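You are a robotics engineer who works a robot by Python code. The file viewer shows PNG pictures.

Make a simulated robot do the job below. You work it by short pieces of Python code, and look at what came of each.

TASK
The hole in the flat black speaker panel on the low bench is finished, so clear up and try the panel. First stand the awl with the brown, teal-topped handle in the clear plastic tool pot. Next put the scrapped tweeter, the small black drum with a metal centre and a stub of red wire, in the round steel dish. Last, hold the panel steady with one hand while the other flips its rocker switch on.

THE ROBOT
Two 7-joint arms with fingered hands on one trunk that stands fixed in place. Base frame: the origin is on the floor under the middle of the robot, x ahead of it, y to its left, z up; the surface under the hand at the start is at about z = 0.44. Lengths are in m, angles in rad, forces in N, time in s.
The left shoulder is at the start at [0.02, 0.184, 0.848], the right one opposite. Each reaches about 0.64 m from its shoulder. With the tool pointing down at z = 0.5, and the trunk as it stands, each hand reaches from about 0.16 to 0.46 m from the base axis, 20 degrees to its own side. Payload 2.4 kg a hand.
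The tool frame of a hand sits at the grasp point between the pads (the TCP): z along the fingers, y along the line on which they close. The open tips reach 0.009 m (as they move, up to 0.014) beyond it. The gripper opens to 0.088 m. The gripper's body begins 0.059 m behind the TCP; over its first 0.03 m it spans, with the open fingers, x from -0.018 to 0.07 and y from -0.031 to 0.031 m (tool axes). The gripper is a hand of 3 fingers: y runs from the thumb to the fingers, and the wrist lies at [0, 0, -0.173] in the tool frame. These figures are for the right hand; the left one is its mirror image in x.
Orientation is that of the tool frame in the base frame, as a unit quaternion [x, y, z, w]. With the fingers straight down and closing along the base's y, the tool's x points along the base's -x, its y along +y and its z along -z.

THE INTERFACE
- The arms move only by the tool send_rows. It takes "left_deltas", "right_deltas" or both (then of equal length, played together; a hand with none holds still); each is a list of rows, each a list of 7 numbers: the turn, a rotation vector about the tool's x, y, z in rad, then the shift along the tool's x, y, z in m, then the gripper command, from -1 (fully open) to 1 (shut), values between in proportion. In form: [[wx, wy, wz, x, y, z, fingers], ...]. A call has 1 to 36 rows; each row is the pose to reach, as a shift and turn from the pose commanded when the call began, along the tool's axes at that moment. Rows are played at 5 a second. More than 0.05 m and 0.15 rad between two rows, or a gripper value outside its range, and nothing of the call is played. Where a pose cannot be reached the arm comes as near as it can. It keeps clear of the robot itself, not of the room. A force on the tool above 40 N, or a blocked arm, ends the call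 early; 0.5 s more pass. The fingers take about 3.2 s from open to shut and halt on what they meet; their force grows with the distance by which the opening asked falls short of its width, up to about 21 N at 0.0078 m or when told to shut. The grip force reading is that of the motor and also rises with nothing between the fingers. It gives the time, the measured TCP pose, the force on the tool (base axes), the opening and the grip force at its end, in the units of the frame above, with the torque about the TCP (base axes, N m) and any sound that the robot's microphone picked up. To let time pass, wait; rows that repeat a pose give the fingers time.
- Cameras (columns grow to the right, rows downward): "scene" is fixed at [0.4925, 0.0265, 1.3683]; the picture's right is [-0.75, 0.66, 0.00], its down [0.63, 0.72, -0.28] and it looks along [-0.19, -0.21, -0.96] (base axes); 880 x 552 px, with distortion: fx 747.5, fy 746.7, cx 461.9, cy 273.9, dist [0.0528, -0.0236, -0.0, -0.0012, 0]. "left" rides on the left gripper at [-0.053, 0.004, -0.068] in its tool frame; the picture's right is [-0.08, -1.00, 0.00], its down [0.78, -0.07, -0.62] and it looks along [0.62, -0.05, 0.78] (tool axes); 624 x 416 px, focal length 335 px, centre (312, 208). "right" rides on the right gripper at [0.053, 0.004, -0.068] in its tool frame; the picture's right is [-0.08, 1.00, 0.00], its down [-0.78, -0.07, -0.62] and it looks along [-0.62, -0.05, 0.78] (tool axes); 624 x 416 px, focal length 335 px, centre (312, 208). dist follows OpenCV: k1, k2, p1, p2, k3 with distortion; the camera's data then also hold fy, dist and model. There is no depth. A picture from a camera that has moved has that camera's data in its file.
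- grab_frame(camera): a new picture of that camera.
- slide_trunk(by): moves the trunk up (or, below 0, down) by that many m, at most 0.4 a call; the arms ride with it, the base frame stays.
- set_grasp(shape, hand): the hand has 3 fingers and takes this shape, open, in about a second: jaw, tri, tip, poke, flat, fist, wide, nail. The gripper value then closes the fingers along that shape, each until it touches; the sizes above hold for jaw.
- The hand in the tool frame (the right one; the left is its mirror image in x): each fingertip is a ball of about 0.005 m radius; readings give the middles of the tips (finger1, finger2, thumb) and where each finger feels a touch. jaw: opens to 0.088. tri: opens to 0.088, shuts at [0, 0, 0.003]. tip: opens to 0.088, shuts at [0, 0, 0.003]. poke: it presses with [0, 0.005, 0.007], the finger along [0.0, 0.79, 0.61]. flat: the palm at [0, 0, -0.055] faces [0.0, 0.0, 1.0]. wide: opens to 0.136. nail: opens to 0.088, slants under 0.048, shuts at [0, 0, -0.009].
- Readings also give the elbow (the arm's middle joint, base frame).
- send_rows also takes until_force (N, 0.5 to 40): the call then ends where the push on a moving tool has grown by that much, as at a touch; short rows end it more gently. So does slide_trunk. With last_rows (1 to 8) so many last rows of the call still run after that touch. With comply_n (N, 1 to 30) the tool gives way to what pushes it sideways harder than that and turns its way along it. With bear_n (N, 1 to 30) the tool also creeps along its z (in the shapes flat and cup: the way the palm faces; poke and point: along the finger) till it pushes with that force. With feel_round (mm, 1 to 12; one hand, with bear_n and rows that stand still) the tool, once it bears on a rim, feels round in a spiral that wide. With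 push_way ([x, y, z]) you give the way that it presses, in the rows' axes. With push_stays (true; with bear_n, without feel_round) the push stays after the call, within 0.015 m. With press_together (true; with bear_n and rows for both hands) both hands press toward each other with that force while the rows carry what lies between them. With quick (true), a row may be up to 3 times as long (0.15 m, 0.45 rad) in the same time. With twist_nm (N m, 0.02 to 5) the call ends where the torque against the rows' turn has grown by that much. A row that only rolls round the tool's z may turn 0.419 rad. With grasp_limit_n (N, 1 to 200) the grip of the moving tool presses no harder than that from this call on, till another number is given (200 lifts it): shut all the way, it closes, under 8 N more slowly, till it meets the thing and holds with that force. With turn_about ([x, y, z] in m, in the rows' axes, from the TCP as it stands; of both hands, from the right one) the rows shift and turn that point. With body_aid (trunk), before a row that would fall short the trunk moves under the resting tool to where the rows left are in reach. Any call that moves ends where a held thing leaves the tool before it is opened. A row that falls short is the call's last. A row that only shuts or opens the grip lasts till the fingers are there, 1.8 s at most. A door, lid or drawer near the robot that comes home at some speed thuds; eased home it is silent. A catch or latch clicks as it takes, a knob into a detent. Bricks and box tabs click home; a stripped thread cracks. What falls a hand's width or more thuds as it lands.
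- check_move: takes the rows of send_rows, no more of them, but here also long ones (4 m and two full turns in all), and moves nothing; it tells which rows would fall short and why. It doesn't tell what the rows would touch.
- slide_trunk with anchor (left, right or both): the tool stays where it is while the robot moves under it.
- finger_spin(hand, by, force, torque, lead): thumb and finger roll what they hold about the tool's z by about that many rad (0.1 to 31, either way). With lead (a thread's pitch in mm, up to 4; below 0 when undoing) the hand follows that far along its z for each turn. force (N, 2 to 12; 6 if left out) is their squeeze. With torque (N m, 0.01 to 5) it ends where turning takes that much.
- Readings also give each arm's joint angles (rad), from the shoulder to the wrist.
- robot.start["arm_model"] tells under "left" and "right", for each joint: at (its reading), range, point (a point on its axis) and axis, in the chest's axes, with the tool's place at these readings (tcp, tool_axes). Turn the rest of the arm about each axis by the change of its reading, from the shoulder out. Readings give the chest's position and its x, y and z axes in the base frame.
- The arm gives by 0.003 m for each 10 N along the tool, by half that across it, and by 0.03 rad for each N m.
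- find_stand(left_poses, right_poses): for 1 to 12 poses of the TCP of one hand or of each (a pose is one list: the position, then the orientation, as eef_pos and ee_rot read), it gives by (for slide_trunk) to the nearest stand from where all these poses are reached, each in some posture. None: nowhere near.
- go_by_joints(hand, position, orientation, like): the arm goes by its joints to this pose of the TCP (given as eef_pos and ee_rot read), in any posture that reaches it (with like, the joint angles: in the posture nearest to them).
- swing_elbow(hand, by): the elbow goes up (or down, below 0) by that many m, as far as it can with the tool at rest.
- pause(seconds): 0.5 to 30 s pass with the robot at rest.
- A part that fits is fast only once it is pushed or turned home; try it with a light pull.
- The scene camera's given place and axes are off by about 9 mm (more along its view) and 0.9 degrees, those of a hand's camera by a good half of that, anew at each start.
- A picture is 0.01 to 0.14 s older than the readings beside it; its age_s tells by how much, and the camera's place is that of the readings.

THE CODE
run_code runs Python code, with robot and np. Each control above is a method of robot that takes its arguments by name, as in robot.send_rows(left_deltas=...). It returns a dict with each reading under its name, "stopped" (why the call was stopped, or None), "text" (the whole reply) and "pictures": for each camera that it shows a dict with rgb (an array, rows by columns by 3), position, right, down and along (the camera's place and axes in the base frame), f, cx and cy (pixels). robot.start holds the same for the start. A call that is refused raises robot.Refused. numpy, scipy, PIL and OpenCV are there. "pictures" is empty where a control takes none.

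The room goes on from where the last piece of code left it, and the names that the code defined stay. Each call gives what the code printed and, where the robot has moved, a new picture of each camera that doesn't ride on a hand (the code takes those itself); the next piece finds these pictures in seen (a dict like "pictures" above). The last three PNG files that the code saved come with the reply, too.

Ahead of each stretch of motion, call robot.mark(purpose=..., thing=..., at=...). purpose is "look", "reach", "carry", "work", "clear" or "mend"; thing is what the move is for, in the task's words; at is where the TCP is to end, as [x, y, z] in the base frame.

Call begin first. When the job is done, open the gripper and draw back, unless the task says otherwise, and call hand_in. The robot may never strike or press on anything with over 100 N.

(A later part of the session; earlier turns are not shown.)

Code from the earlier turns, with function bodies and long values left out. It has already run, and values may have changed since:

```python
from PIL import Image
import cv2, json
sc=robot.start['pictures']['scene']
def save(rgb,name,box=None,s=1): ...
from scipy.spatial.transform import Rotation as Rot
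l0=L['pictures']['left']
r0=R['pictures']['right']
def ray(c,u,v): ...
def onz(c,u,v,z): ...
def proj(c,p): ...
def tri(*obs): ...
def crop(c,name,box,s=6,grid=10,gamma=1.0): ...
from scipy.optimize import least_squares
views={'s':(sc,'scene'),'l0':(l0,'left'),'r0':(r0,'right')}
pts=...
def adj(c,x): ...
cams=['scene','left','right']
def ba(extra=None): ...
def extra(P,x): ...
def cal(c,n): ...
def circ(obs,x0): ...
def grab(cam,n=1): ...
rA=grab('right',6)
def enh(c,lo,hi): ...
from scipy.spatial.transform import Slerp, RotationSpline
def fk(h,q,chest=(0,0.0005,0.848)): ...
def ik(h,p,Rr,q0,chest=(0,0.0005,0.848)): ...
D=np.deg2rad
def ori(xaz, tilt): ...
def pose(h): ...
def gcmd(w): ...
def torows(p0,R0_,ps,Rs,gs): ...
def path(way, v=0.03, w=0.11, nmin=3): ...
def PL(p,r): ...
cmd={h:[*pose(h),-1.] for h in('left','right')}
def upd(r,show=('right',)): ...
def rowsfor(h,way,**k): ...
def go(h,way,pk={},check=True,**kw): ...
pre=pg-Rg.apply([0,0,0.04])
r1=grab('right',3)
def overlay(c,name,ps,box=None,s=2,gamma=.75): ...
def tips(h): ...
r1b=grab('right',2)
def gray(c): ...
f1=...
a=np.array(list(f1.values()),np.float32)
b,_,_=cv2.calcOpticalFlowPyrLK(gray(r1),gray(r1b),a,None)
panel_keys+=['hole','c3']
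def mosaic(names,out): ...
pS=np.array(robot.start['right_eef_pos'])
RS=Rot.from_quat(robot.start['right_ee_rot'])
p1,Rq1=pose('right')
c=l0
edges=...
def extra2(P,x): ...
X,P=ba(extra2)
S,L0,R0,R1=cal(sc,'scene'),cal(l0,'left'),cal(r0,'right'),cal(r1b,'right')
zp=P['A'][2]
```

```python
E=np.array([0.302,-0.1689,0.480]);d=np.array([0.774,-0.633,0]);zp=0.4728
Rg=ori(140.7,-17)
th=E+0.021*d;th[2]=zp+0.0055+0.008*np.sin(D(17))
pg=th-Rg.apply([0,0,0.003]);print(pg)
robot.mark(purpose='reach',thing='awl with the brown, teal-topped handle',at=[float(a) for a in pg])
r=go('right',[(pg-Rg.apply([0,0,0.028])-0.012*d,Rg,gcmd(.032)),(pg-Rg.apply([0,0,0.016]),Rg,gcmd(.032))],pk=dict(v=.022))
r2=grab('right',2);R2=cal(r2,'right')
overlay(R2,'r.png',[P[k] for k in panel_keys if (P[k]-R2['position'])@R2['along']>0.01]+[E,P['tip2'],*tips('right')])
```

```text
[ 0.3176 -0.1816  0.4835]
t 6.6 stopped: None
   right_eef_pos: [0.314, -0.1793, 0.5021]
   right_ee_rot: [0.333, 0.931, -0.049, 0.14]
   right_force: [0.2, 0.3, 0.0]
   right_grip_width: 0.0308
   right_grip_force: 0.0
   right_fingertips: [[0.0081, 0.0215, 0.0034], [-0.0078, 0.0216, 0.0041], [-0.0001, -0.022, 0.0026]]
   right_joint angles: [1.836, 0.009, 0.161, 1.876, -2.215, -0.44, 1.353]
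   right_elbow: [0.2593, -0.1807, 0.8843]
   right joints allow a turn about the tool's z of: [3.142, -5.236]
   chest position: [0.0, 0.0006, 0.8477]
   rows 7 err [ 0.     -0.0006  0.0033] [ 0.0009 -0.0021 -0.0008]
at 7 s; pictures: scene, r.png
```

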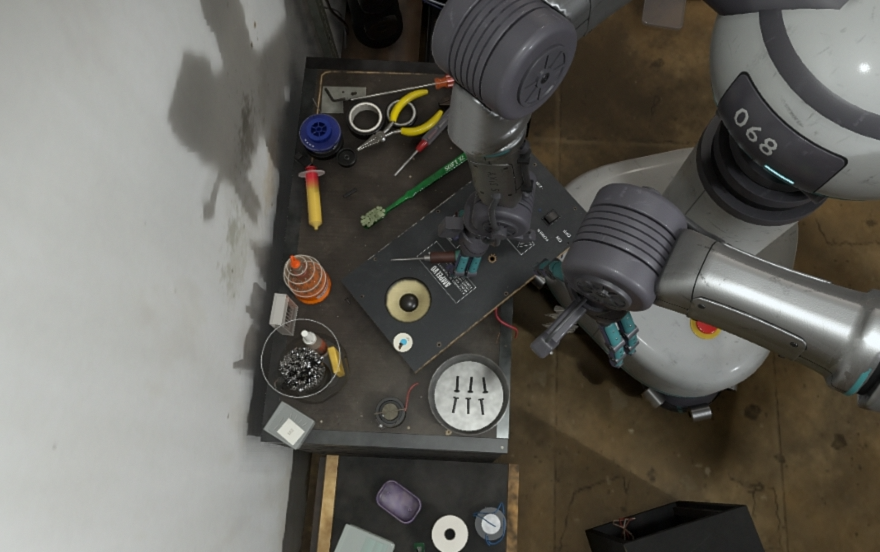

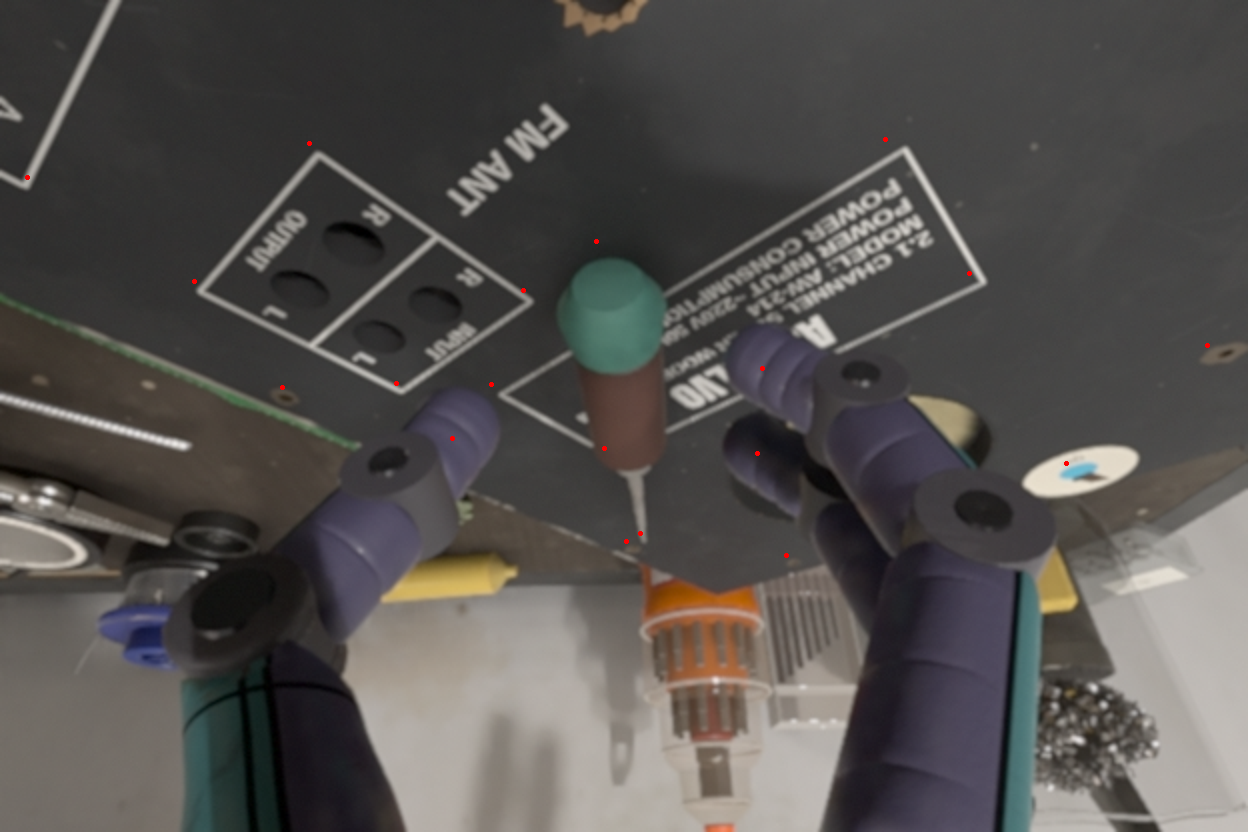

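```python
def camR(c,h):
    sx=1 if h=='right' else -1
    Mt=np.array([[-0.085,sx*0.9964,0],[-sx*0.781,-0.066,-0.621],[-sx*0.6188,-0.0527,0.7838]]).T
    M=np.array([c['right'],c['down'],c['along']]).T
    U,_,Vt=np.linalg.svd(M@Mt.T);return Rot.from_matrix(U@Vt)
for c,pc in((r0,pS),(r1b,pre),(r2,cmd['right'][0])):
    rr=camR(c,'right');print(c['position']-rr.apply([.053,.004,-.068]),pc)
s2=grab('scene',2)
crop(s2,'a.png',(380,215,510,310),9,gamma=.7)
views['r2']=(r2,'right')
for k,uv in {'c1':(27,187),'i3':(318,154),'i2':(199,291),'i4':(531,301),'i1':(402,392),'A':(500,395),'B':(906,149),'D':(985,282),'h5':(284,397),'h7':(1226,353),'st':(1079,471),'h8':(794,562)}.items():
    pts[k]['r2']=(uv[0]/2-.25,uv[1]/2-.25)
X,P=ba(extra2)
S,L0,R0,R1,R2=cal(sc,'scene'),cal(l0,'left'),cal(r0,'right'),cal(r1b,'right'),cal(r2,'right')
for k in pts:
    if 'r2' in pts[k]: print(k,P[k],proj(R2,P[k])-pts[k]['r2'])
zp=P['A'][2]
print('end',onz(R2,304.5,142.5,zp+.0072),onz(R2,304.5,142.5,zp+.008),'tip',tri((S,390.5,260),(R2,321.8,272)),onz(S,390.5,260,zp+.007))
print([proj(R2,t) for t in tips('right')])
```

```text
[ 0.3297 -0.273   0.7367] [ 0.327  -0.2732  0.7354]
[ 0.255  -0.1132  0.5292] [ 0.2547 -0.1109  0.5292]
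[ 0.3157 -0.1789  0.5026] [ 0.314  -0.1787  0.4988]
cost 106.40909713016197 300
[[-0.0138  0.0013  0.0054  0.0038  0.0022 -0.0162]
 [-0.0037  0.007  -0.0102 -0.0029 -0.0016  0.0033]
 [-0.0182  0.0113 -0.0106  0.0009 -0.0065 -0.0054]]
A [ 0.3195 -0.2124  0.4748] [-0.2364 -0.8037]
B [ 0.3228 -0.1332  0.4744] [-0.5628  0.2523]
D [ 0.355  -0.1342  0.4744] [-0.022   0.0482]
c1 [ 0.2473 -0.2192  0.4743] [ 0.5433 -0.5074]
i1 [ 0.3062 -0.2252  0.4745] [-0.0258 -0.4897]
i2 [ 0.2698 -0.2236  0.4746] [ 0.0801 -0.2169]
i3 [ 0.2711 -0.1876  0.4742] [-0.1761 -0.5577]
i4 [ 0.3073 -0.1887  0.4744] [ 0.2198 -0.6774]
h5 [ 0.2914 -0.2418  0.4748] [ 0.649  -0.4479]
h7 [ 0.4052 -0.1088  0.4745] [-1.3008 -0.1193]
h8 [ 0.4366 -0.219   0.4752] [-0.6246 -0.5329]
st [ 0.4358 -0.1404  0.475 ] [-0.6659 -0.0902]
end [ 0.3081 -0.1721  0.482 ] [ 0.3075 -0.1715  0.4828] tip (array([ 0.3804, -0.2294,  0.4828]), [0.0005458774578224322, 0.0005458774578224276]) [ 0.3806 -0.2292  0.4818]
[array([380.4947, 184.3003]), array([377.1517, 226.8677]), array([223.8323, 218.297 ])]
at 7 s; pictures: a.png
```

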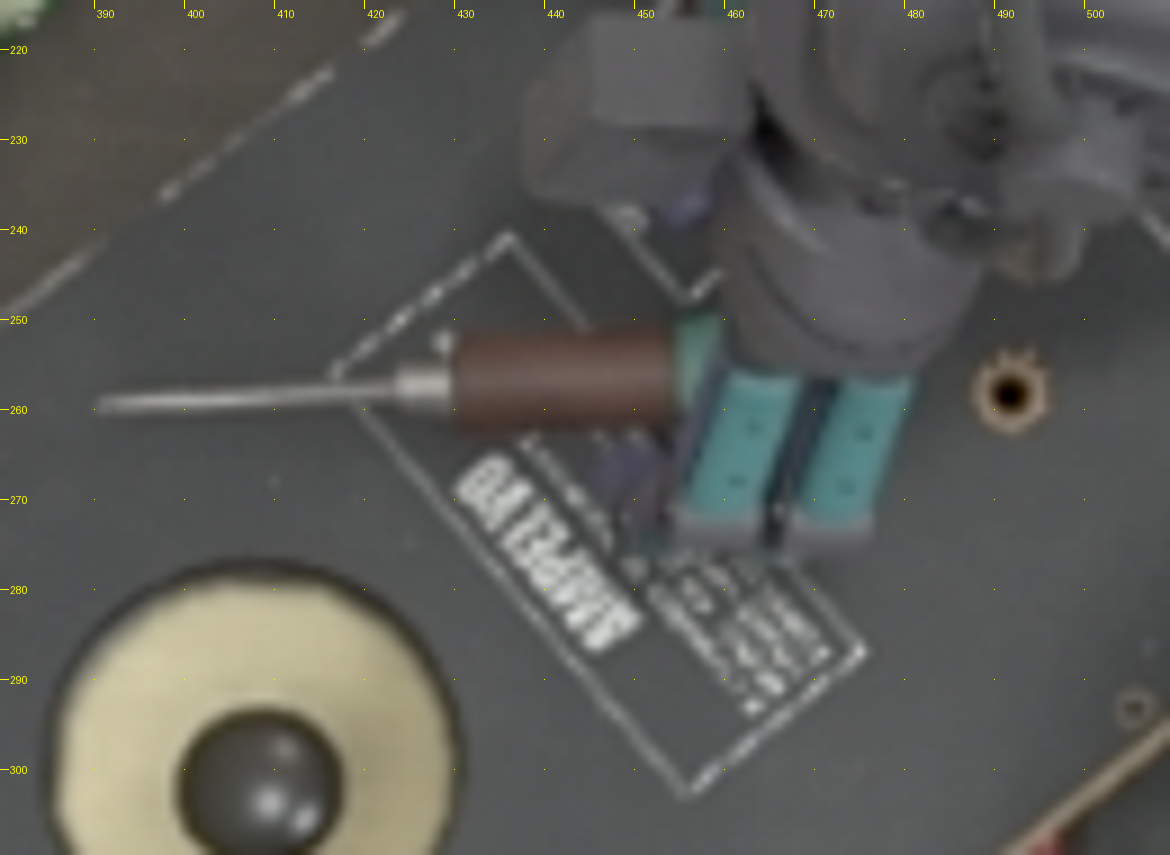

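```python
Rg=ori(141.4,-17)
c0=cmd['right'][0].copy()
pg=c0+[0.0093,-0.0063,-0.0160]
robot.mark(purpose='reach',thing='awl with the brown, teal-topped handle',at=[float(a) for a in pg])
r=go('right',[(c0+[0.0075,-0.005,-0.009],Rg,gcmd(.032)),(pg,Rg,gcmd(.032))],pk=dict(v=.004),until_force=2.5)
r3=grab('right',2);R3=cal(r3,'right')
print(r3['position']-camR(r3,'right').apply([.053,.004,-.068]),pg)
overlay(R3,'r.png',[P[k] for k in panel_keys if (P[k]-R3['position'])@R3['along']>0.01]+[*tips('right')])
```

```text
t 8.6 stopped: stopped in row 8 (right hand): the force on the tool changed by as much as was asked; the commanded pose now lies on the row's line, as far along as the tool got
   right_eef_pos: [0.3236, -0.184, 0.4867]
   right_ee_rot: [0.329, 0.932, -0.048, 0.141]
   right_force: [0.1, -0.4, 0.8]
   right_grip_width: 0.0313
   right_grip_force: 0.1
   right_fingertips: [[0.0078, 0.0206, 0.0022], [-0.0078, 0.0216, 0.0041], [-0.0001, -0.022, 0.0026]]
   right_touch: [[0.0114, 0.0221, 0.0095], -, -]
   right_joint angles: [1.778, 0.012, 0.138, 1.789, -2.213, -0.405, 1.321]
   right_elbow: [0.2605, -0.1849, 0.8726]
   right joints allow a turn about the tool's z of: [3.142, -5.236]
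   chest position: [0.0, 0.0006, 0.8477]
   stopped in row 8 (right hand): the force on the tool changed by as much as was asked; the commanded pose now lies on the row's line, as far along as the tool got
[ 0.3247 -0.1841  0.4867] [ 0.3233 -0.185   0.4828]
at 9 s; pictures: scene, r.png
```

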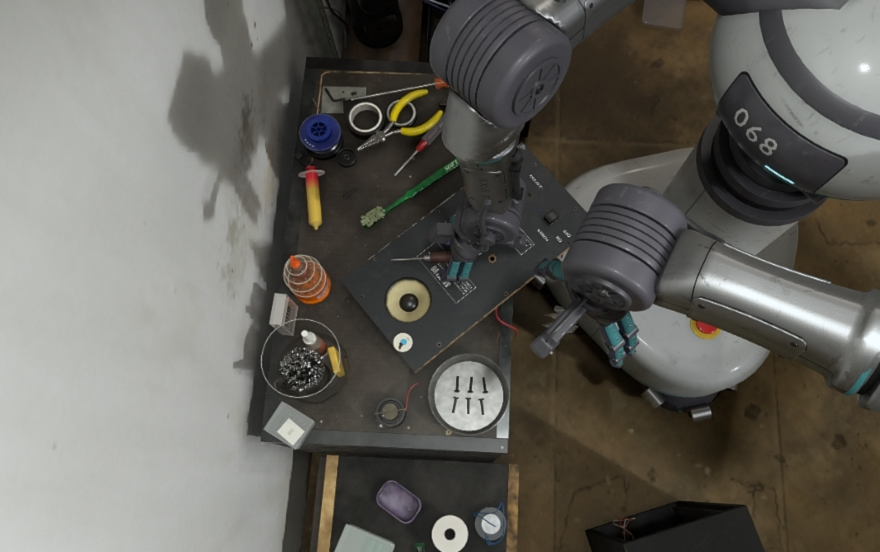

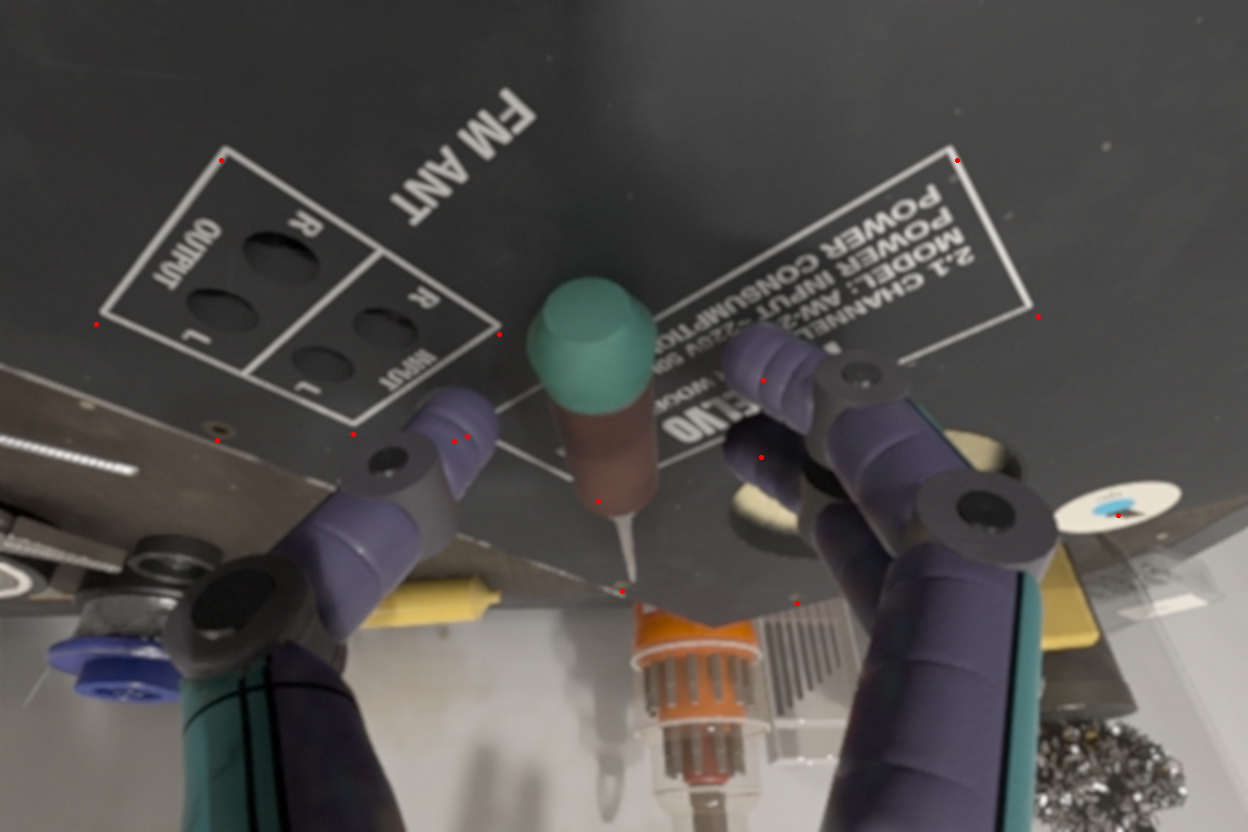

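```python
up=Rg.inv().apply([0,0,0.0004])
r=robot.send_rows(right_deltas=[[0,0,0,*map(float,up),gcmd(.026)]]+[[0,0,0,*map(float,up),1.0]]*3,grasp_limit_n=9);upd(r)
cmd['right']=[*pose('right'),1.0]
r4=grab('right',2);save(r4['rgb'],'r.png',None,2)
```

```text
t 10.5 stopped: None
   right_eef_pos: [0.3245, -0.185, 0.4866]
   right_ee_rot: [0.329, 0.932, -0.048, 0.14]
   right_force: [0.0, 0.3, 0.4]
   right_mean force: [0.02, -0.01, 0.09]
   right_grip_width: 0.0101
   right_grip_force: 8.9
   right_fingertips: [[0.0081, 0.0107, 0.0028], [-0.0081, 0.0098, 0.0031], [-0.0002, -0.01, 0.0035]]
   right_touch: [[0.0072, 0.0079, 0.0037], [-0.0069, 0.0066, 0.0037], [0.0, -0.0055, 0.0029]]
   right_joint angles: [1.782, 0.01, 0.134, 1.787, -2.208, -0.4, 1.318]
   right_elbow: [0.2627, -0.1826, 0.8717]
   right joints allow a turn about the tool's z of: [3.142, -5.236]
   chest position: [0.0001, 0.0006, 0.8477]
at 11 s; pictures: scene, r.png
```

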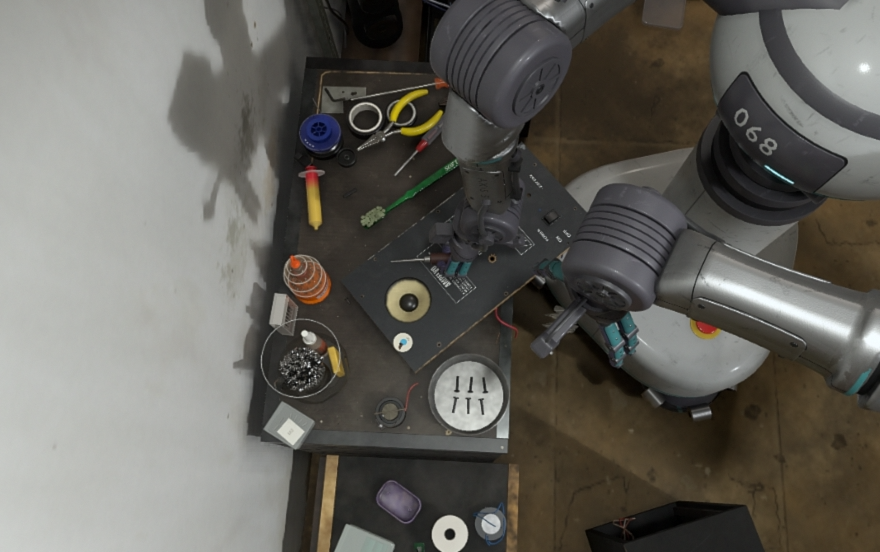

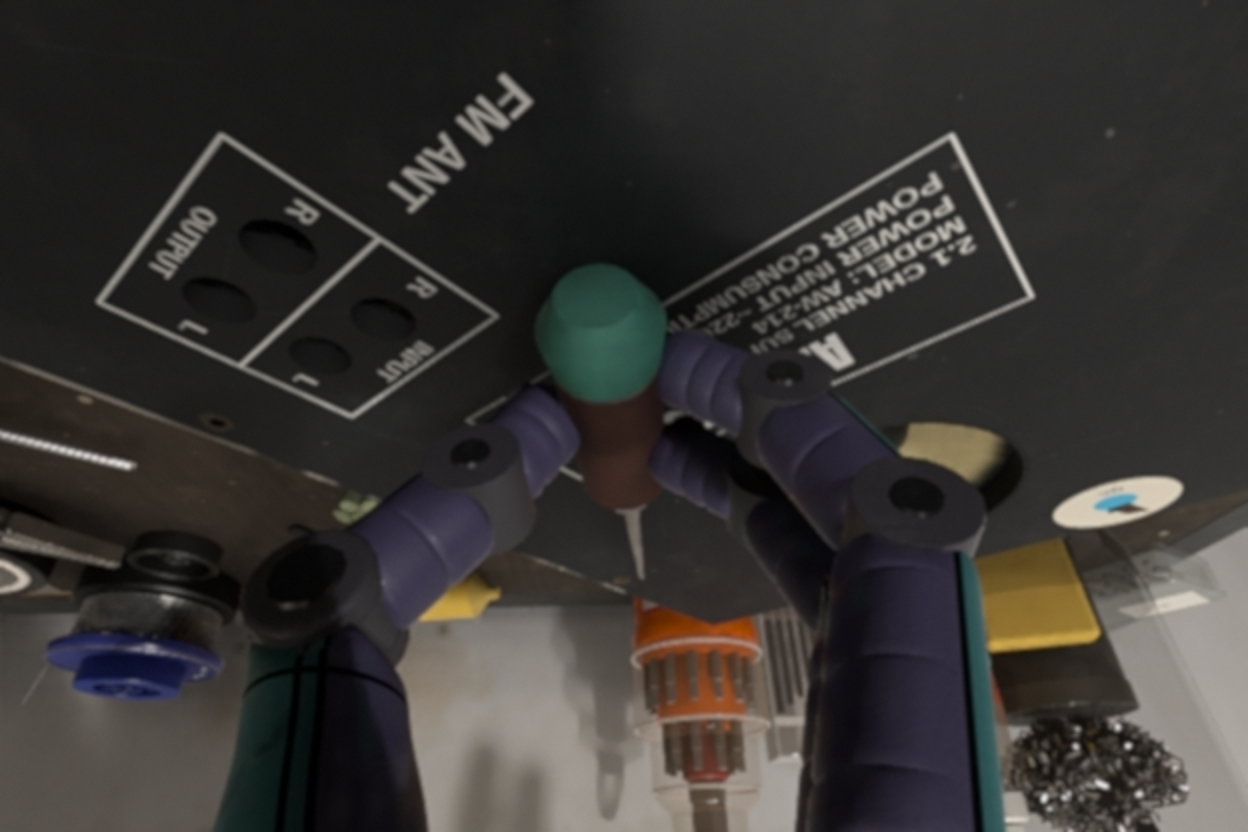

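```python
awl_dir=np.array([-np.cos(D(17)),0,np.sin(D(17))]);awl_c=np.array([0,0,0.004]);awl_tip=awl_c+0.072*awl_dir
c0=cmd['right'][0].copy()
Rp=ori(5,73);over=np.array([0.537,-0.224,0.648])
sl=Slerp([0,1],Rot.concatenate([Rg,Rp]))
way=[(c0+[0,0,0.03],Rg,1.),(c0+[0.02,-0.006,0.085],sl(.12),1.),(np.array([0.44,-0.212,0.645]),sl(.58),1.),(over,Rp,1.)]
ps,Rs,gs=path([tuple(cmd['right'])]+way,v=.022,w=.125)
for p,r_ in zip(ps,Rs): print(p,'tip',p+r_.apply(awl_tip),'cam',p+r_.apply([.07,0,-.07]),'wrist',p+r_.apply([0,0,-.173]))
print(len(ps),robot.check_move(right_deltas=rowsfor('right',way,v=.022,w=.125))['text'])
```

```text
[ 0.3245 -0.185   0.4942] tip [ 0.3815 -0.2308  0.4904] cam [ 0.2563 -0.1303  0.5406] wrist [ 0.2848 -0.1535  0.6596]
[ 0.3245 -0.185   0.5092] tip [ 0.3816 -0.2307  0.5054] cam [ 0.2562 -0.1304  0.5556] wrist [ 0.2849 -0.1535  0.6746]
[ 0.3263 -0.1856  0.5307] tip [ 0.3813 -0.2338  0.5253] cam [ 0.26   -0.1301  0.5789] wrist [ 0.2856 -0.1606  0.697 ]
[ 0.3342 -0.188   0.5528] tip [ 0.3854 -0.2398  0.5448] cam [ 0.271  -0.1315  0.604 ] wrist [ 0.291  -0.173   0.7197]
[ 0.3436 -0.1908  0.5702] tip [ 0.3909 -0.2456  0.5591] cam [ 0.2835 -0.1337  0.6244] wrist [ 0.2972 -0.1856  0.7368]
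[ 0.3519 -0.1929  0.5819] tip [ 0.3949 -0.2504  0.5672] cam [ 0.2951 -0.1358  0.6395] wrist [ 0.3012 -0.1979  0.7473]
[ 0.3606 -0.1952  0.593 ] tip [ 0.3993 -0.2546  0.5744] cam [ 0.307  -0.1386  0.654 ] wrist [ 0.305  -0.2097  0.7562]
[ 0.3698 -0.1975  0.6035] tip [ 0.404  -0.2581  0.5806] cam [ 0.3192 -0.1419  0.6679] wrist [ 0.3084 -0.2209  0.7635]
[ 0.3793 -0.1998  0.6131] tip [ 0.4091 -0.2609  0.5859] cam [ 0.3315 -0.1457  0.6809] wrist [ 0.3115 -0.2313  0.7691]
[ 0.389  -0.202   0.6217] tip [ 0.4146 -0.2629  0.59  ] cam [ 0.3439 -0.1501  0.6928] wrist [ 0.3145 -0.2408  0.7729]
[ 0.399  -0.2042  0.6292] tip [ 0.4205 -0.2642  0.5929] cam [ 0.3562 -0.1548  0.7035] wrist [ 0.3172 -0.2492  0.7748]
[ 0.4092 -0.2064  0.6354] tip [ 0.4267 -0.2647  0.5946] cam [ 0.3683 -0.16    0.7127] wrist [ 0.3197 -0.2564  0.7748]
[ 0.4194 -0.2084  0.6402] tip [ 0.4333 -0.2643  0.595 ] cam [ 0.3802 -0.1654  0.7203] wrist [ 0.3222 -0.2623  0.7727]
[ 0.4297 -0.2103  0.6434] tip [ 0.4403 -0.2632  0.5939] cam [ 0.3918 -0.171   0.7261] wrist [ 0.3246 -0.2668  0.7687]
[ 0.4399 -0.212   0.645 ] tip [ 0.4476 -0.2613  0.5913] cam [ 0.4029 -0.1768  0.7298] wrist [ 0.3269 -0.2698  0.7626]
[ 0.4501 -0.2136  0.6456] tip [ 0.4554 -0.2587  0.5881] cam [ 0.4137 -0.1827  0.7323] wrist [ 0.3295 -0.2715  0.7552]
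[ 0.4605 -0.2151  0.6461] tip [ 0.4638 -0.2555  0.5851] cam [ 0.4242 -0.1887  0.7343] wrist [ 0.3324 -0.2717  0.7477]
[ 0.471  -0.2166  0.6466] tip [ 0.4727 -0.2519  0.5824] cam [ 0.4344 -0.1947  0.7359] wrist [ 0.3358 -0.2707  0.7401]
[ 0.4816 -0.218   0.647 ] tip [ 0.4824 -0.2478  0.5801] cam [ 0.4443 -0.2007  0.7371] wrist [ 0.3398 -0.2682  0.7325]
[ 0.4923 -0.2194  0.6474] tip [ 0.4926 -0.2434  0.5781] cam [ 0.454  -0.2066  0.7377] wrist [ 0.3445 -0.2646  0.725 ]
[ 0.5032 -0.2207  0.6476] tip [ 0.5035 -0.2387  0.5766] cam [ 0.4634 -0.2124  0.7379] wrist [ 0.35   -0.2597  0.7178]
[ 0.5142 -0.2219  0.6478] tip [ 0.5151 -0.2339  0.5756] cam [ 0.4726 -0.2178  0.7376] wrist [ 0.3563 -0.2537  0.711 ]
[ 0.5252 -0.2229  0.648 ] tip [ 0.5273 -0.2289  0.575 ] cam [ 0.4815 -0.223   0.7368] wrist [ 0.3635 -0.2467  0.7047]
[ 0.5331 -0.2237  0.648 ] tip [ 0.5362 -0.2254  0.5748] cam [ 0.4877 -0.2264  0.7359] wrist [ 0.3692 -0.2413  0.7005]
[ 0.537 -0.224  0.648] tip [ 0.5408 -0.2237  0.5748] cam [ 0.4907 -0.2281  0.7354] wrist [ 0.3722 -0.2384  0.6986]
25 every row is in reach
right fingertips at the last pose, as now bent (base frame): [[0.543, -0.233, 0.656], [0.538, -0.233, 0.64], [0.539, -0.212, 0.648]]
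at 11 s; pictures: scene
```

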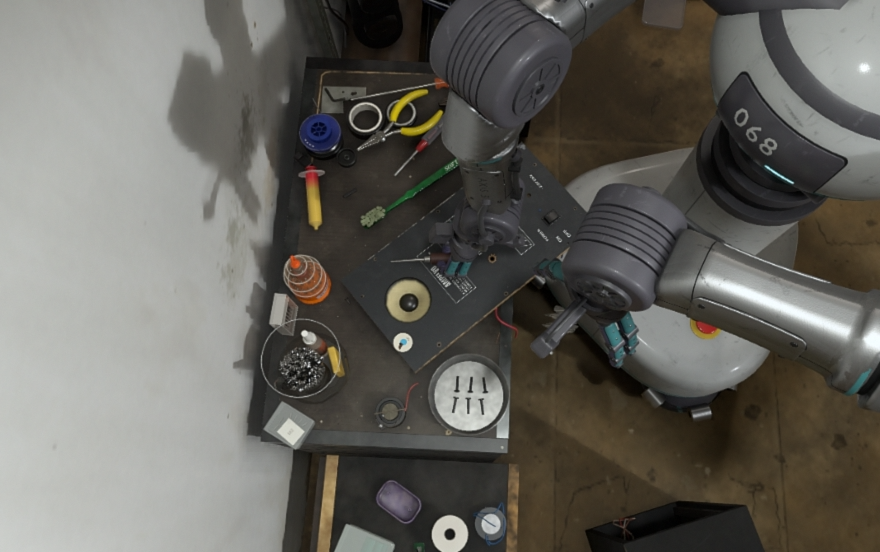

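```python
robot.mark(purpose='carry',thing='awl to the clear plastic tool pot',at=[0.54,-0.226,0.558])
r=go('right',way,pk=dict(v=.022,w=.125))
r5=grab('right',4);R5=cal(r5,'right')
print(r5['position']-camR(r5,'right').apply([.053,.004,-.068]))
overlay(R5,'r.png',[P['bottle'],*tips('right')])
```

```text
t 16.4 stopped: None
   right_eef_pos: [0.5331, -0.223, 0.6499]
   right_ee_rot: [0.806, 0.06, 0.588, -0.027]
   right_force: [0.6, 0.3, -0.3]
   right_grip_width: 0.01
   right_grip_force: 8.9
   right_fingertips: [[0.0081, 0.0107, 0.0028], [-0.0081, 0.0098, 0.0031], [-0.0002, -0.01, 0.0035]]
   right_touch: [[0.0068, 0.0077, 0.003], [-0.007, 0.0064, 0.0039], [0.0003, -0.0058, 0.0032]]
   right_joint angles: [0.614, 0.597, 2.566, 1.424, -2.873, -0.511, 2.08]
   right_elbow: [0.1568, -0.3072, 0.6942]
   right hand out of reach, approached as far as the arm can: row 25 (row 25: joint 3, 5 at its end (1 is at the shoulder); short by 0.004 m and 0.052 rad)
   right joints allow a turn about the tool's z of: [0.873, -5.061]
   chest position: [0.0, 0.0005, 0.8482]
   rows 25 err [-0.0039  0.001   0.0019] [-0.0285  0.0123  0.0414]
[ 0.5335 -0.2238  0.6506]
at 16 s; pictures: scene, r.png
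```

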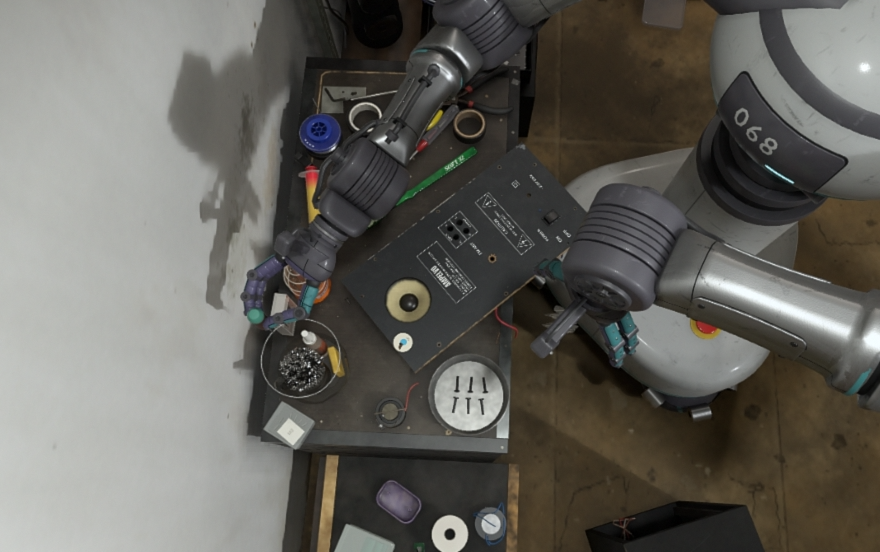

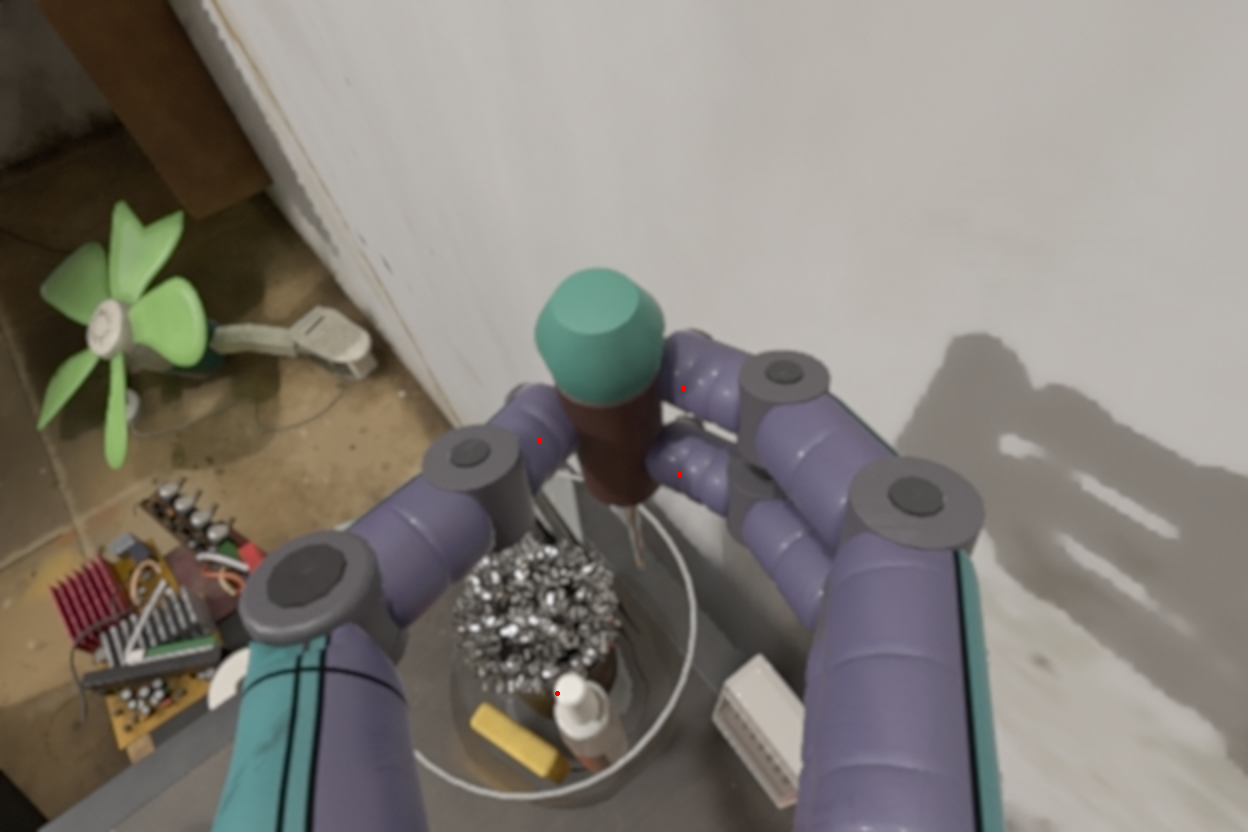

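```python
crop(enh(r5,10,200),'r.png',(185,215,415,416),6,gamma=.8)
s5=grab('scene',3)
crop(s5,'a.png',(230,240,370,410),8,gamma=.7)
print(r['text'])
```

```text
time_s: 16.4
left_eef_pos: [0.3273, -0.0049, 0.7676]
left_ee_rot: [0.0, 1.0, 0.0, 0.0]
left_force: [-0.3, -0.5, 0.8]
left_torque: [0.03, 0.02, -0.04]
left_grip_width: 0.0878
left_grip_force: 0.0
left_shape: jaw
left_fingertips: [[-0.0087, 0.0485, 0.0036], [0.0089, 0.0497, 0.0027], [-0.0002, -0.0502, 0.0026]]
left_joint angles: [2.126, 0.141, 1.225, 1.51, 2.145, 1.384, -0.354]
left_elbow: [0.2298, 0.1931, 0.9689]
right_eef_pos: [0.5331, -0.223, 0.6499]
right_ee_rot: [0.806, 0.06, 0.588, -0.027]
right_force: [0.6, 0.3, -0.3]
right_torque: [0.01, 0.02, 0.0]
right_grip_width: 0.01
right_grip_force: 8.9
right_shape: jaw
right_fingertips: [[0.0081, 0.0107, 0.0028], [-0.0081, 0.0098, 0.0031], [-0.0002, -0.01, 0.0035]]
right_touch: [[0.0068, 0.0077, 0.003], [-0.007, 0.0064, 0.0039], [0.0003, -0.0058, 0.0032]]
right_joint angles: [0.614, 0.597, 2.566, 1.424, -2.873, -0.511, 2.08]
right_elbow: [0.1568, -0.3072, 0.6942]
right hand out of reach, approached as far as the arm can: row 25 (row 25: joint 3, 5 at its end (1 is at the shoulder); short by 0.004 m and 0.052 rad)
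right joints allow a turn about the tool's z of: [0.873, -5.061]
trunk travel left (down, up): [-0.061, 0.769]
chest position: [0.0, 0.0005, 0.8482]
chest axes: [[1.0, 0.0, -0.0003], [0.0, 1.0, 0.0001], [0.0003, -0.0001, 1.0]]
at 16 s; pictures: r.png, a.png
```

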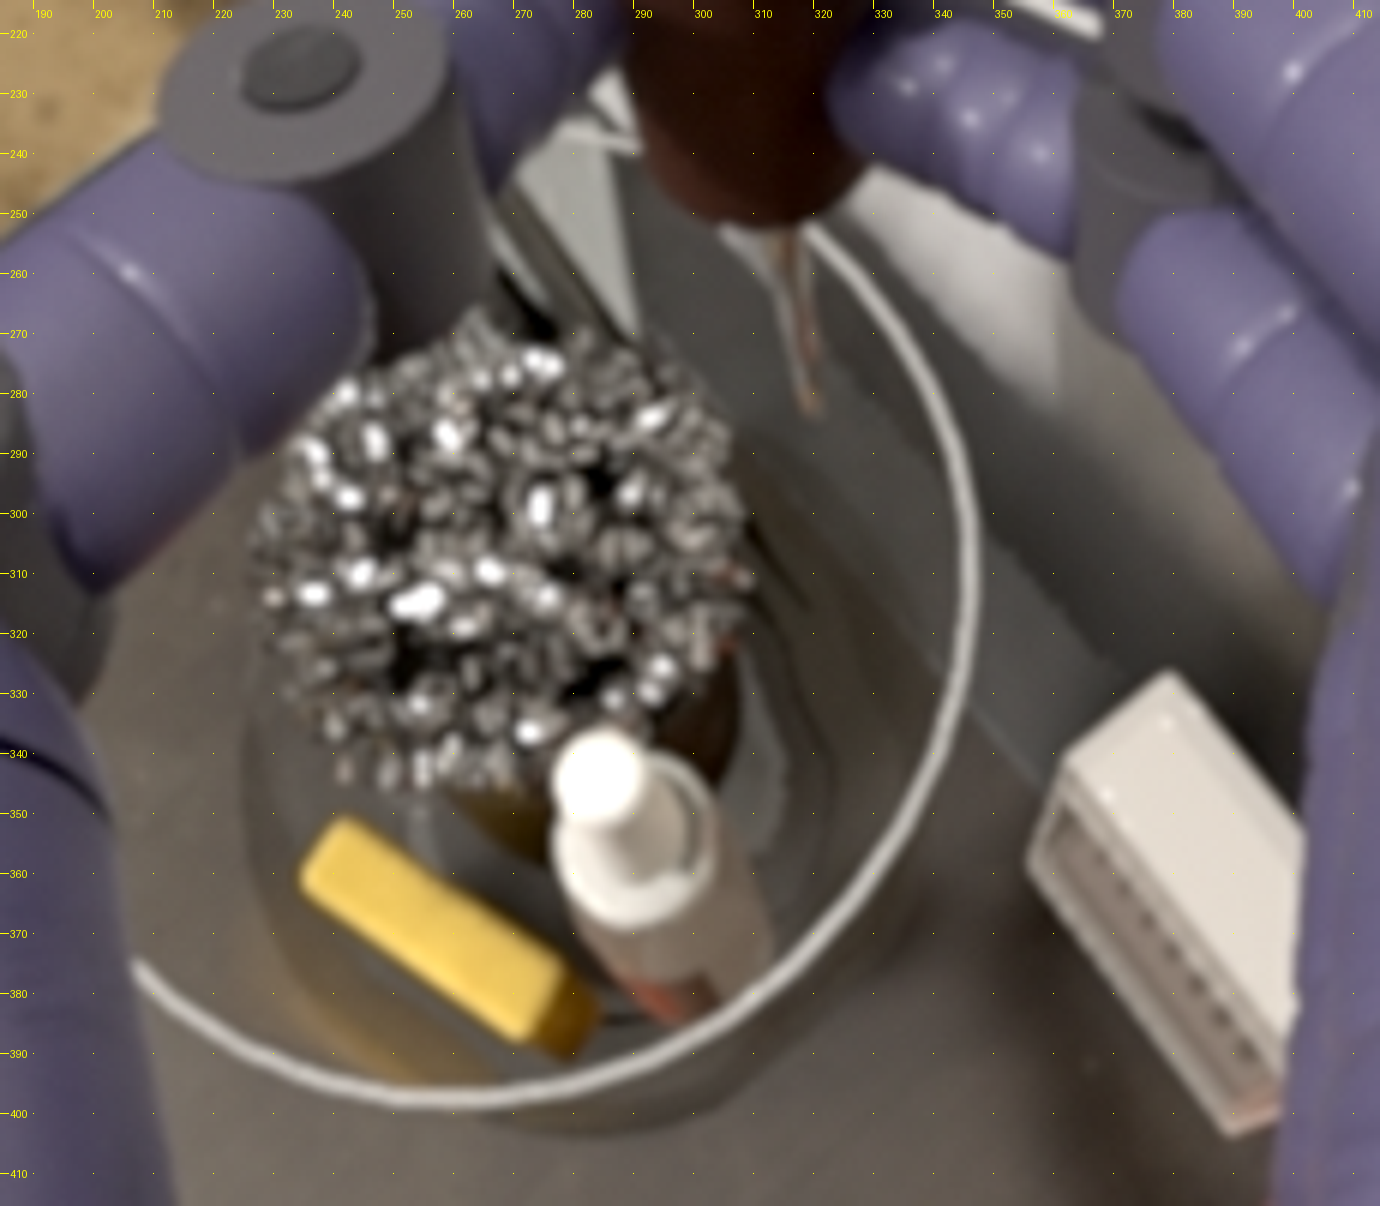

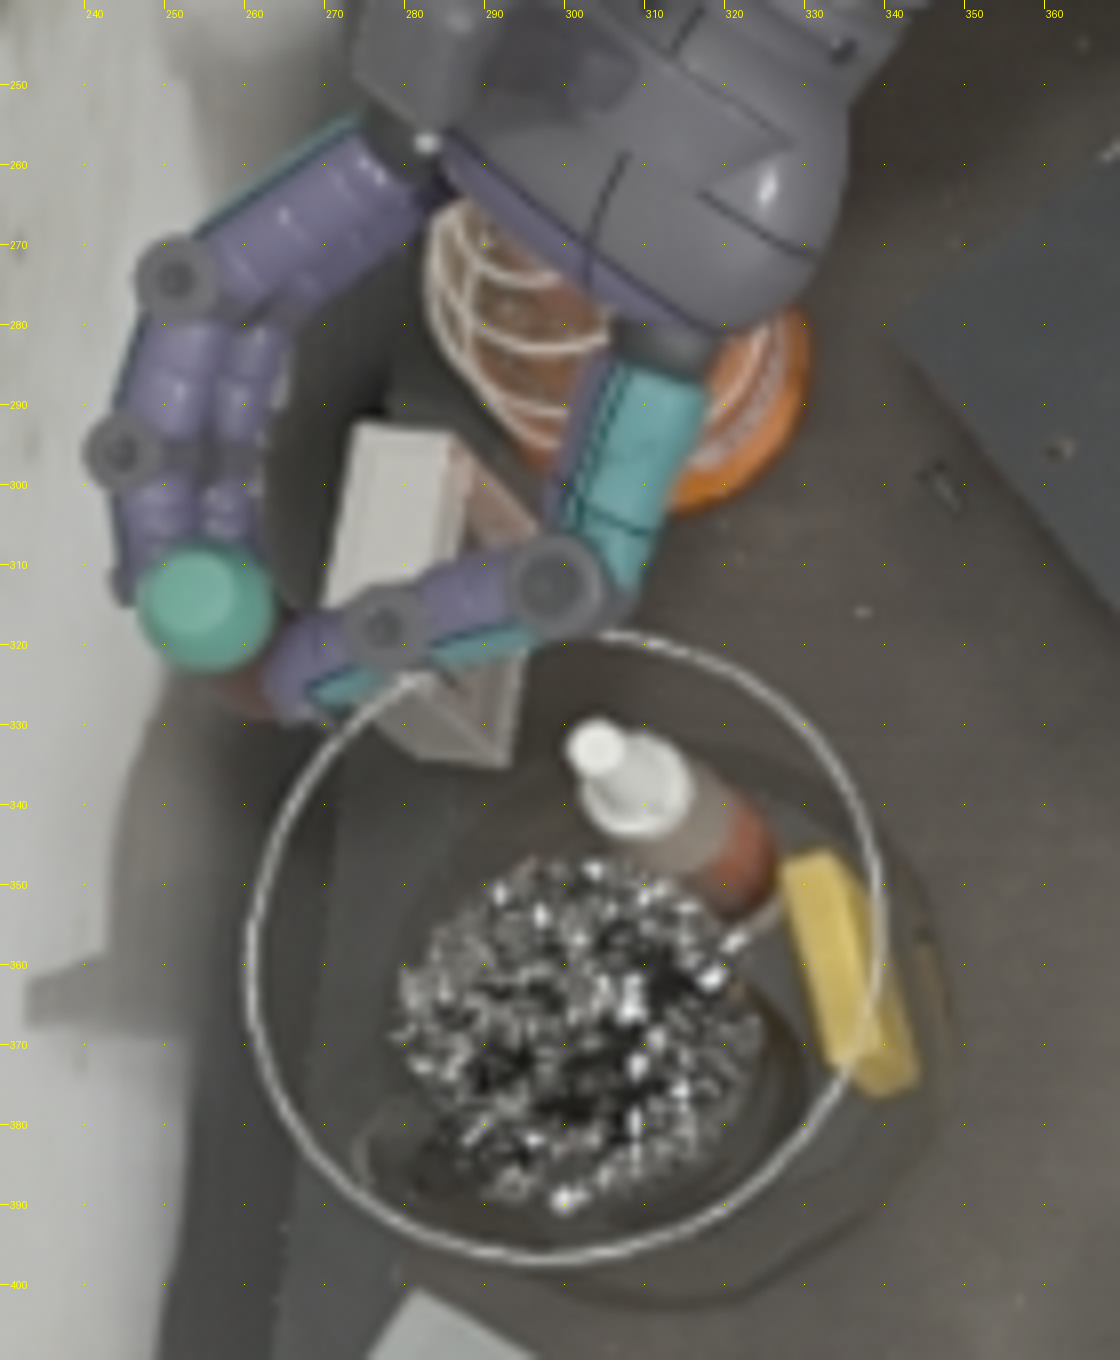

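```python
def Mt(h):
    sx=1 if h=='right' else -1
    M=np.array([[-0.085,sx*0.9964,0],[-sx*0.781,-0.066,-0.621],[-sx*0.6188,-0.0527,0.7838]]).T
    U,_,Vt=np.linalg.svd(M);return U@Vt
def off(h): return np.array([.053*(1 if h=='right' else -1),.004,-.068])
def toolof(c,h,eef=None):
    rr=camR(c,h);p=c['position']-rr.apply(off(h))
    return (p if eef is None else (p+np.array(eef))/2),rr
def mkcam(c,h,p,rr,xm):
    d=dict(c);M=rr.as_matrix()@Mt(h);d['position']=p+rr.apply(off(h));d['right'],d['down'],d['along']=M.T
    return adj(d,xm)
HV={'l0':(l0,'left',*toolof(l0,'left',[0.327,-0.0048,0.7679])),'r0':(r0,'right',*toolof(r0,'right',pS)),'r1':(r1b,'right',*toolof(r1b,'right',p1)),
'r2':(r2,'right',*toolof(r2,'right',[0.314,-0.1793,0.5021])),'r3':(r3,'right',*toolof(r3,'right',[0.3236,-0.184,0.4867])),'r5':(r5,'right',*toolof(r5,'right',[0.5331,-0.223,0.6499]))}
for k,uv in {'i3':(225,148),'i2':(103,313),'i4':(499,325),'i1':(354,425),'B':(950,148),'D':(1030,305),'h5':(218,430),'st':(1113,507),'h8':(795,598)}.items():
    pts[k]['r3']=(uv[0]/2-.25,uv[1]/2-.25)
pts['bottle']['r5']=(284.5,344)
pts['sp1']={'s':(327.2,347.5),'r0':(386,188.5),'r5':(279,377)};pts['sp2']={'s':(333,345.8),'r0':(389.5,183),'r5':(271.5,388.3)};pts['sp3']={'s':(333.5,372),'r0':(409,197),'r5':(242,350.3)}
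pts['k1']={'s':(268.5,323.3),'r5':(379.3,326.3)};pts['k2']={'s':(280.5,324.5),'r5':(361.7,340.5)};pts['teal5']={'s':(253.3,314),'r5':(300,149.5)}
for k in ('end2','tip2','awltip'): pts.pop(k,None)
tedges=[(v,(RS if v=='r0' else Rq1).inv().apply(c-(pS if v=='r0' else p1)),uvs) for v,c,uvs in edges]
C={}
def ba2(more=None):
    keys=list(pts);hv=list(HV);n0=18+6*len(hv)
    def mk(x):
        cs={'s':adj(sc,x[:6])};T={}
        for i,v in enumerate(hv):
            c,h,p,rr=HV[v];e=x[18+6*i:24+6*i];T[v]=(p+e[3:],Rot.from_rotvec(e[:3])*rr);j=6*cams.index(h)
            cs[v]=mkcam(c,h,*T[v],x[j:j+6])
        return cs,T
    x0=np.r_[X['scene'],X['left'],X['right'],np.zeros(n0-18)];cs,_=mk(x0)
    P0=np.array([tri(*[(cs[v],*uv) for v,uv in pts[k].items()])[0] for k in keys])
    def res(x):
        cs,T=mk(x);Pd=dict(zip(keys,x[n0:].reshape(-1,3)));r=[]
        for k,p in Pd.items():
            for v,uv in pts[k].items(): r+=list((proj(cs[v],p)-uv)/(0.4 if v in('s','l0','r0') else 0.7))
        r+=list(x[0:3]/0.009)+list(x[3:6]/np.array([.005,.005,.012]))
        for j in (6,12): r+=list(x[j:j+3]/0.006)+list(x[j+3:j+6]/.004)
        r+=list((x[18:n0].reshape(-1,6)/[.002,.002,.002,.001,.001,.001]).ravel())
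        r+=extra(Pd,x)+[(Pd['A'][2]-0.4761)/.001]
        for v,c,uvs in tedges:
            cw=T[v][0]+T[v][1].apply(c)
            for uv in uvs:
                o,dd=ray(cs[v],*uv);r.append((np.linalg.norm(np.cross(cw-o,dd))-0.0055)/0.0007)
        if more: r+=more(Pd,cs,T)
        return np.array(r)
    s=least_squares(res,np.r_[x0,P0.ravel()],x_scale=.01,loss='soft_l1',f_scale=2.,max_nfev=15)
    print('cost',s.cost,len(s.fun));print(s.x[:n0].reshape(-1,6))
    cs,T=mk(s.x)
    return dict(zip(cams,s.x[:18].reshape(3,6))),dict(zip(keys,s.x[n0:].reshape(-1,3))),cs,T
X,P,C,T=ba2()
S=C['s']
for k in ('A','led','h8','b1','b4','bottle','sp1','sp2','sp3','k1','teal5','scr1','wiretip'): print(k,P[k])
rim=circ([(S,[(302,318.7),(260.7,361),(298,397),(339.7,356),(330,331.5),(273,332),(272,386),(328,384)]),(C['r0'],[(404,209),(358,238),(438.5,236),(392,267.5),(370,220),(430,218)]),(C['r5'],[(285,237.5),(322,255),(341,284),(346.3,310),(334,353),(310,380),(260,397.7),(230,391.5),(208,376)])],[.53,-.2,.55,.04]);print('rim',rim)
print('base',circ([(S,[(314,403),(349,368),(314,333),(340,391),(341,346)]),(C['r5'],[(283,404),(224.5,345),(240,385),(310,396)])],[.53,-.2,.44,.04]))
print('wool',tri((S,301.5,368),(C['r0'],398,229),(C['r5'],267.5,307)))
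print('teal in tool',T['r5'][1].inv().apply(P['teal5']-T['r5'][0]),T['r5'][0])
o,dd=ray(C['r5'],319.8,283.7);w_=P['teal5']-o;b_=w_@dd;tp=o+dd*(b_+np.sqrt(0.094**2-(w_@w_-b_*b_)));print('tip',tp,T['r5'][1].inv().apply(tp-T['r5'][0]))
print('floor pts',[onz(C['r5'],u,v,.443) for u,v in[(308,333),(275,358),(323,345),(319,316)]])
print('glue',tri((S,294,259),(C['r0'],310,211)),tri((C['r1'],365,390),(C['r0'],309.5,214)))
```

```text
cost 46.45542522054103 375
[[-0.013   0.0027  0.0098  0.0025  0.0022 -0.0176]
 [-0.0051  0.0041 -0.0079 -0.0021 -0.0008  0.0017]
 [-0.0099  0.0053 -0.0061  0.0017 -0.0036 -0.0059]
 [ 0.0001  0.0007  0.0005 -0.      0.0001 -0.0001]
 [-0.0006 -0.0003  0.0003  0.0006 -0.0004  0.0002]
 [-0.0003 -0.0007  0.0002  0.0002  0.0003  0.0005]
 [-0.     -0.0003 -0.0004 -0.0001 -0.0002 -0.0017]
 [ 0.0004  0.0008  0.0004 -0.0005 -0.0002  0.0001]
 [ 0.0002 -0.0001 -0.0001 -0.0001  0.0004 -0.0001]]
A [ 0.3187 -0.2129  0.4752]
led [ 0.1914 -0.1554  0.4754]
h8 [ 0.436  -0.2205  0.4748]
b1 [ 0.5324 -0.1128  0.4391]
b4 [ 0.2076 -0.3107  0.4391]
bottle [ 0.5171 -0.2082  0.5539]
sp1 [ 0.5095 -0.197   0.4806]
sp2 [ 0.5025 -0.1934  0.4802]
sp3 [ 0.5231 -0.1687  0.482 ]
k1 [ 0.5427 -0.2607  0.5035]
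teal5 [ 0.5389 -0.2222  0.6703]
scr1 [ 0.4131 -0.0441  0.4477]
wiretip [ 0.4583 -0.0968  0.4571]
rim (array([ 0.5381, -0.1932,  0.5404,  0.0446]), np.float64(0.0008758835963763034))
base (array([ 0.5383, -0.193 ,  0.4627,  0.0437]), np.float64(0.0011839446412577753))
wool (array([ 0.5454, -0.1881,  0.5151]), [0.0013496647754650108, 0.0015103687073559264, 0.00030443704374131294])
teal in tool [ 0.0209  0.0005 -0.0007] [ 0.5332 -0.223   0.6502]
tip [ 0.5412 -0.2241  0.5764] [-0.0679  0.0002  0.0301]
floor pts [array([ 0.5475, -0.2103,  0.443 ]), array([ 0.5261, -0.1863,  0.443 ]), array([ 0.5394, -0.2233,  0.443 ]), array([ 0.562, -0.218,  0.443])]
glue (array([ 0.4719, -0.2837,  0.5593]), [0.0013798502566390975, 0.001379850256639087]) (array([ 0.4738, -0.286 ,  0.5616]), [0.0007676000831795365, 0.000767600083179519])
at 16 s; pictures: none, as the robot has not moved
```

```python
print(robot.check_move(right_deltas=[[0,0,0,0,0,0,1.]])['text']);print(tips('right'))
awl_top=np.array([0.0209,0.0005,-0.0007]);awl_tip=np.array([-0.0679,0.0002,0.0301])
for az in (5,9,13):
    Rp2=ori(az,71)
    pp=np.array([0.5365,-0.2255,0.559])
    print(az,pp+Rp2.apply(awl_top),pp+Rp2.apply(awl_tip),'glue in tool',Rp2.inv().apply(np.array([.473,-.285,.561])-pp),'bottle',Rp2.inv().apply(P['bottle']-pp))
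    print(robot.check_move(right_deltas=rowsfor('right',[(pp+[0,0,.06],Rp2,1.),(pp,Rp2,1.)],v=.01))['text'])
```

```text
every row is in reach
right fingertips at the last pose, as now bent (base frame): [[0.54, -0.234, 0.656], [0.535, -0.234, 0.641], [0.535, -0.214, 0.648]]
[[ 0.5396 -0.2328  0.657 ]
 [ 0.5348 -0.2329  0.6415]
 [ 0.5351 -0.2127  0.6484]]
5 [ 0.5427 -0.2255  0.579 ] [ 0.5428 -0.2251  0.485 ] glue in tool [-0.0204  0.0537 -0.0654] bottle [-0.0106 -0.0189 -0.0152]
every row is in reach
right fingertips at the last pose, as now bent (base frame): [[0.539, -0.238, 0.567], [0.533, -0.238, 0.552], [0.533, -0.218, 0.559]]
9 [ 0.5426 -0.225   0.579 ] [ 0.5428 -0.2247  0.485 ] glue in tool [-0.0216  0.0488 -0.0688] bottle [-0.0101 -0.0201 -0.0139]
every row is in reach
right fingertips at the last pose, as now bent (base frame): [[0.539, -0.238, 0.567], [0.534, -0.238, 0.552], [0.532, -0.218, 0.559]]
13 [ 0.5426 -0.2246  0.579 ] [ 0.5427 -0.2243  0.485 ] glue in tool [-0.0226  0.0437 -0.0718] bottle [-0.0097 -0.0212 -0.0126]
every row is in reach
right fingertips at the last pose, as now bent (base frame): [[0.54, -0.237, 0.567], [0.534, -0.238, 0.552], [0.532, -0.218, 0.559]]
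at 16 s; pictures: scene
```

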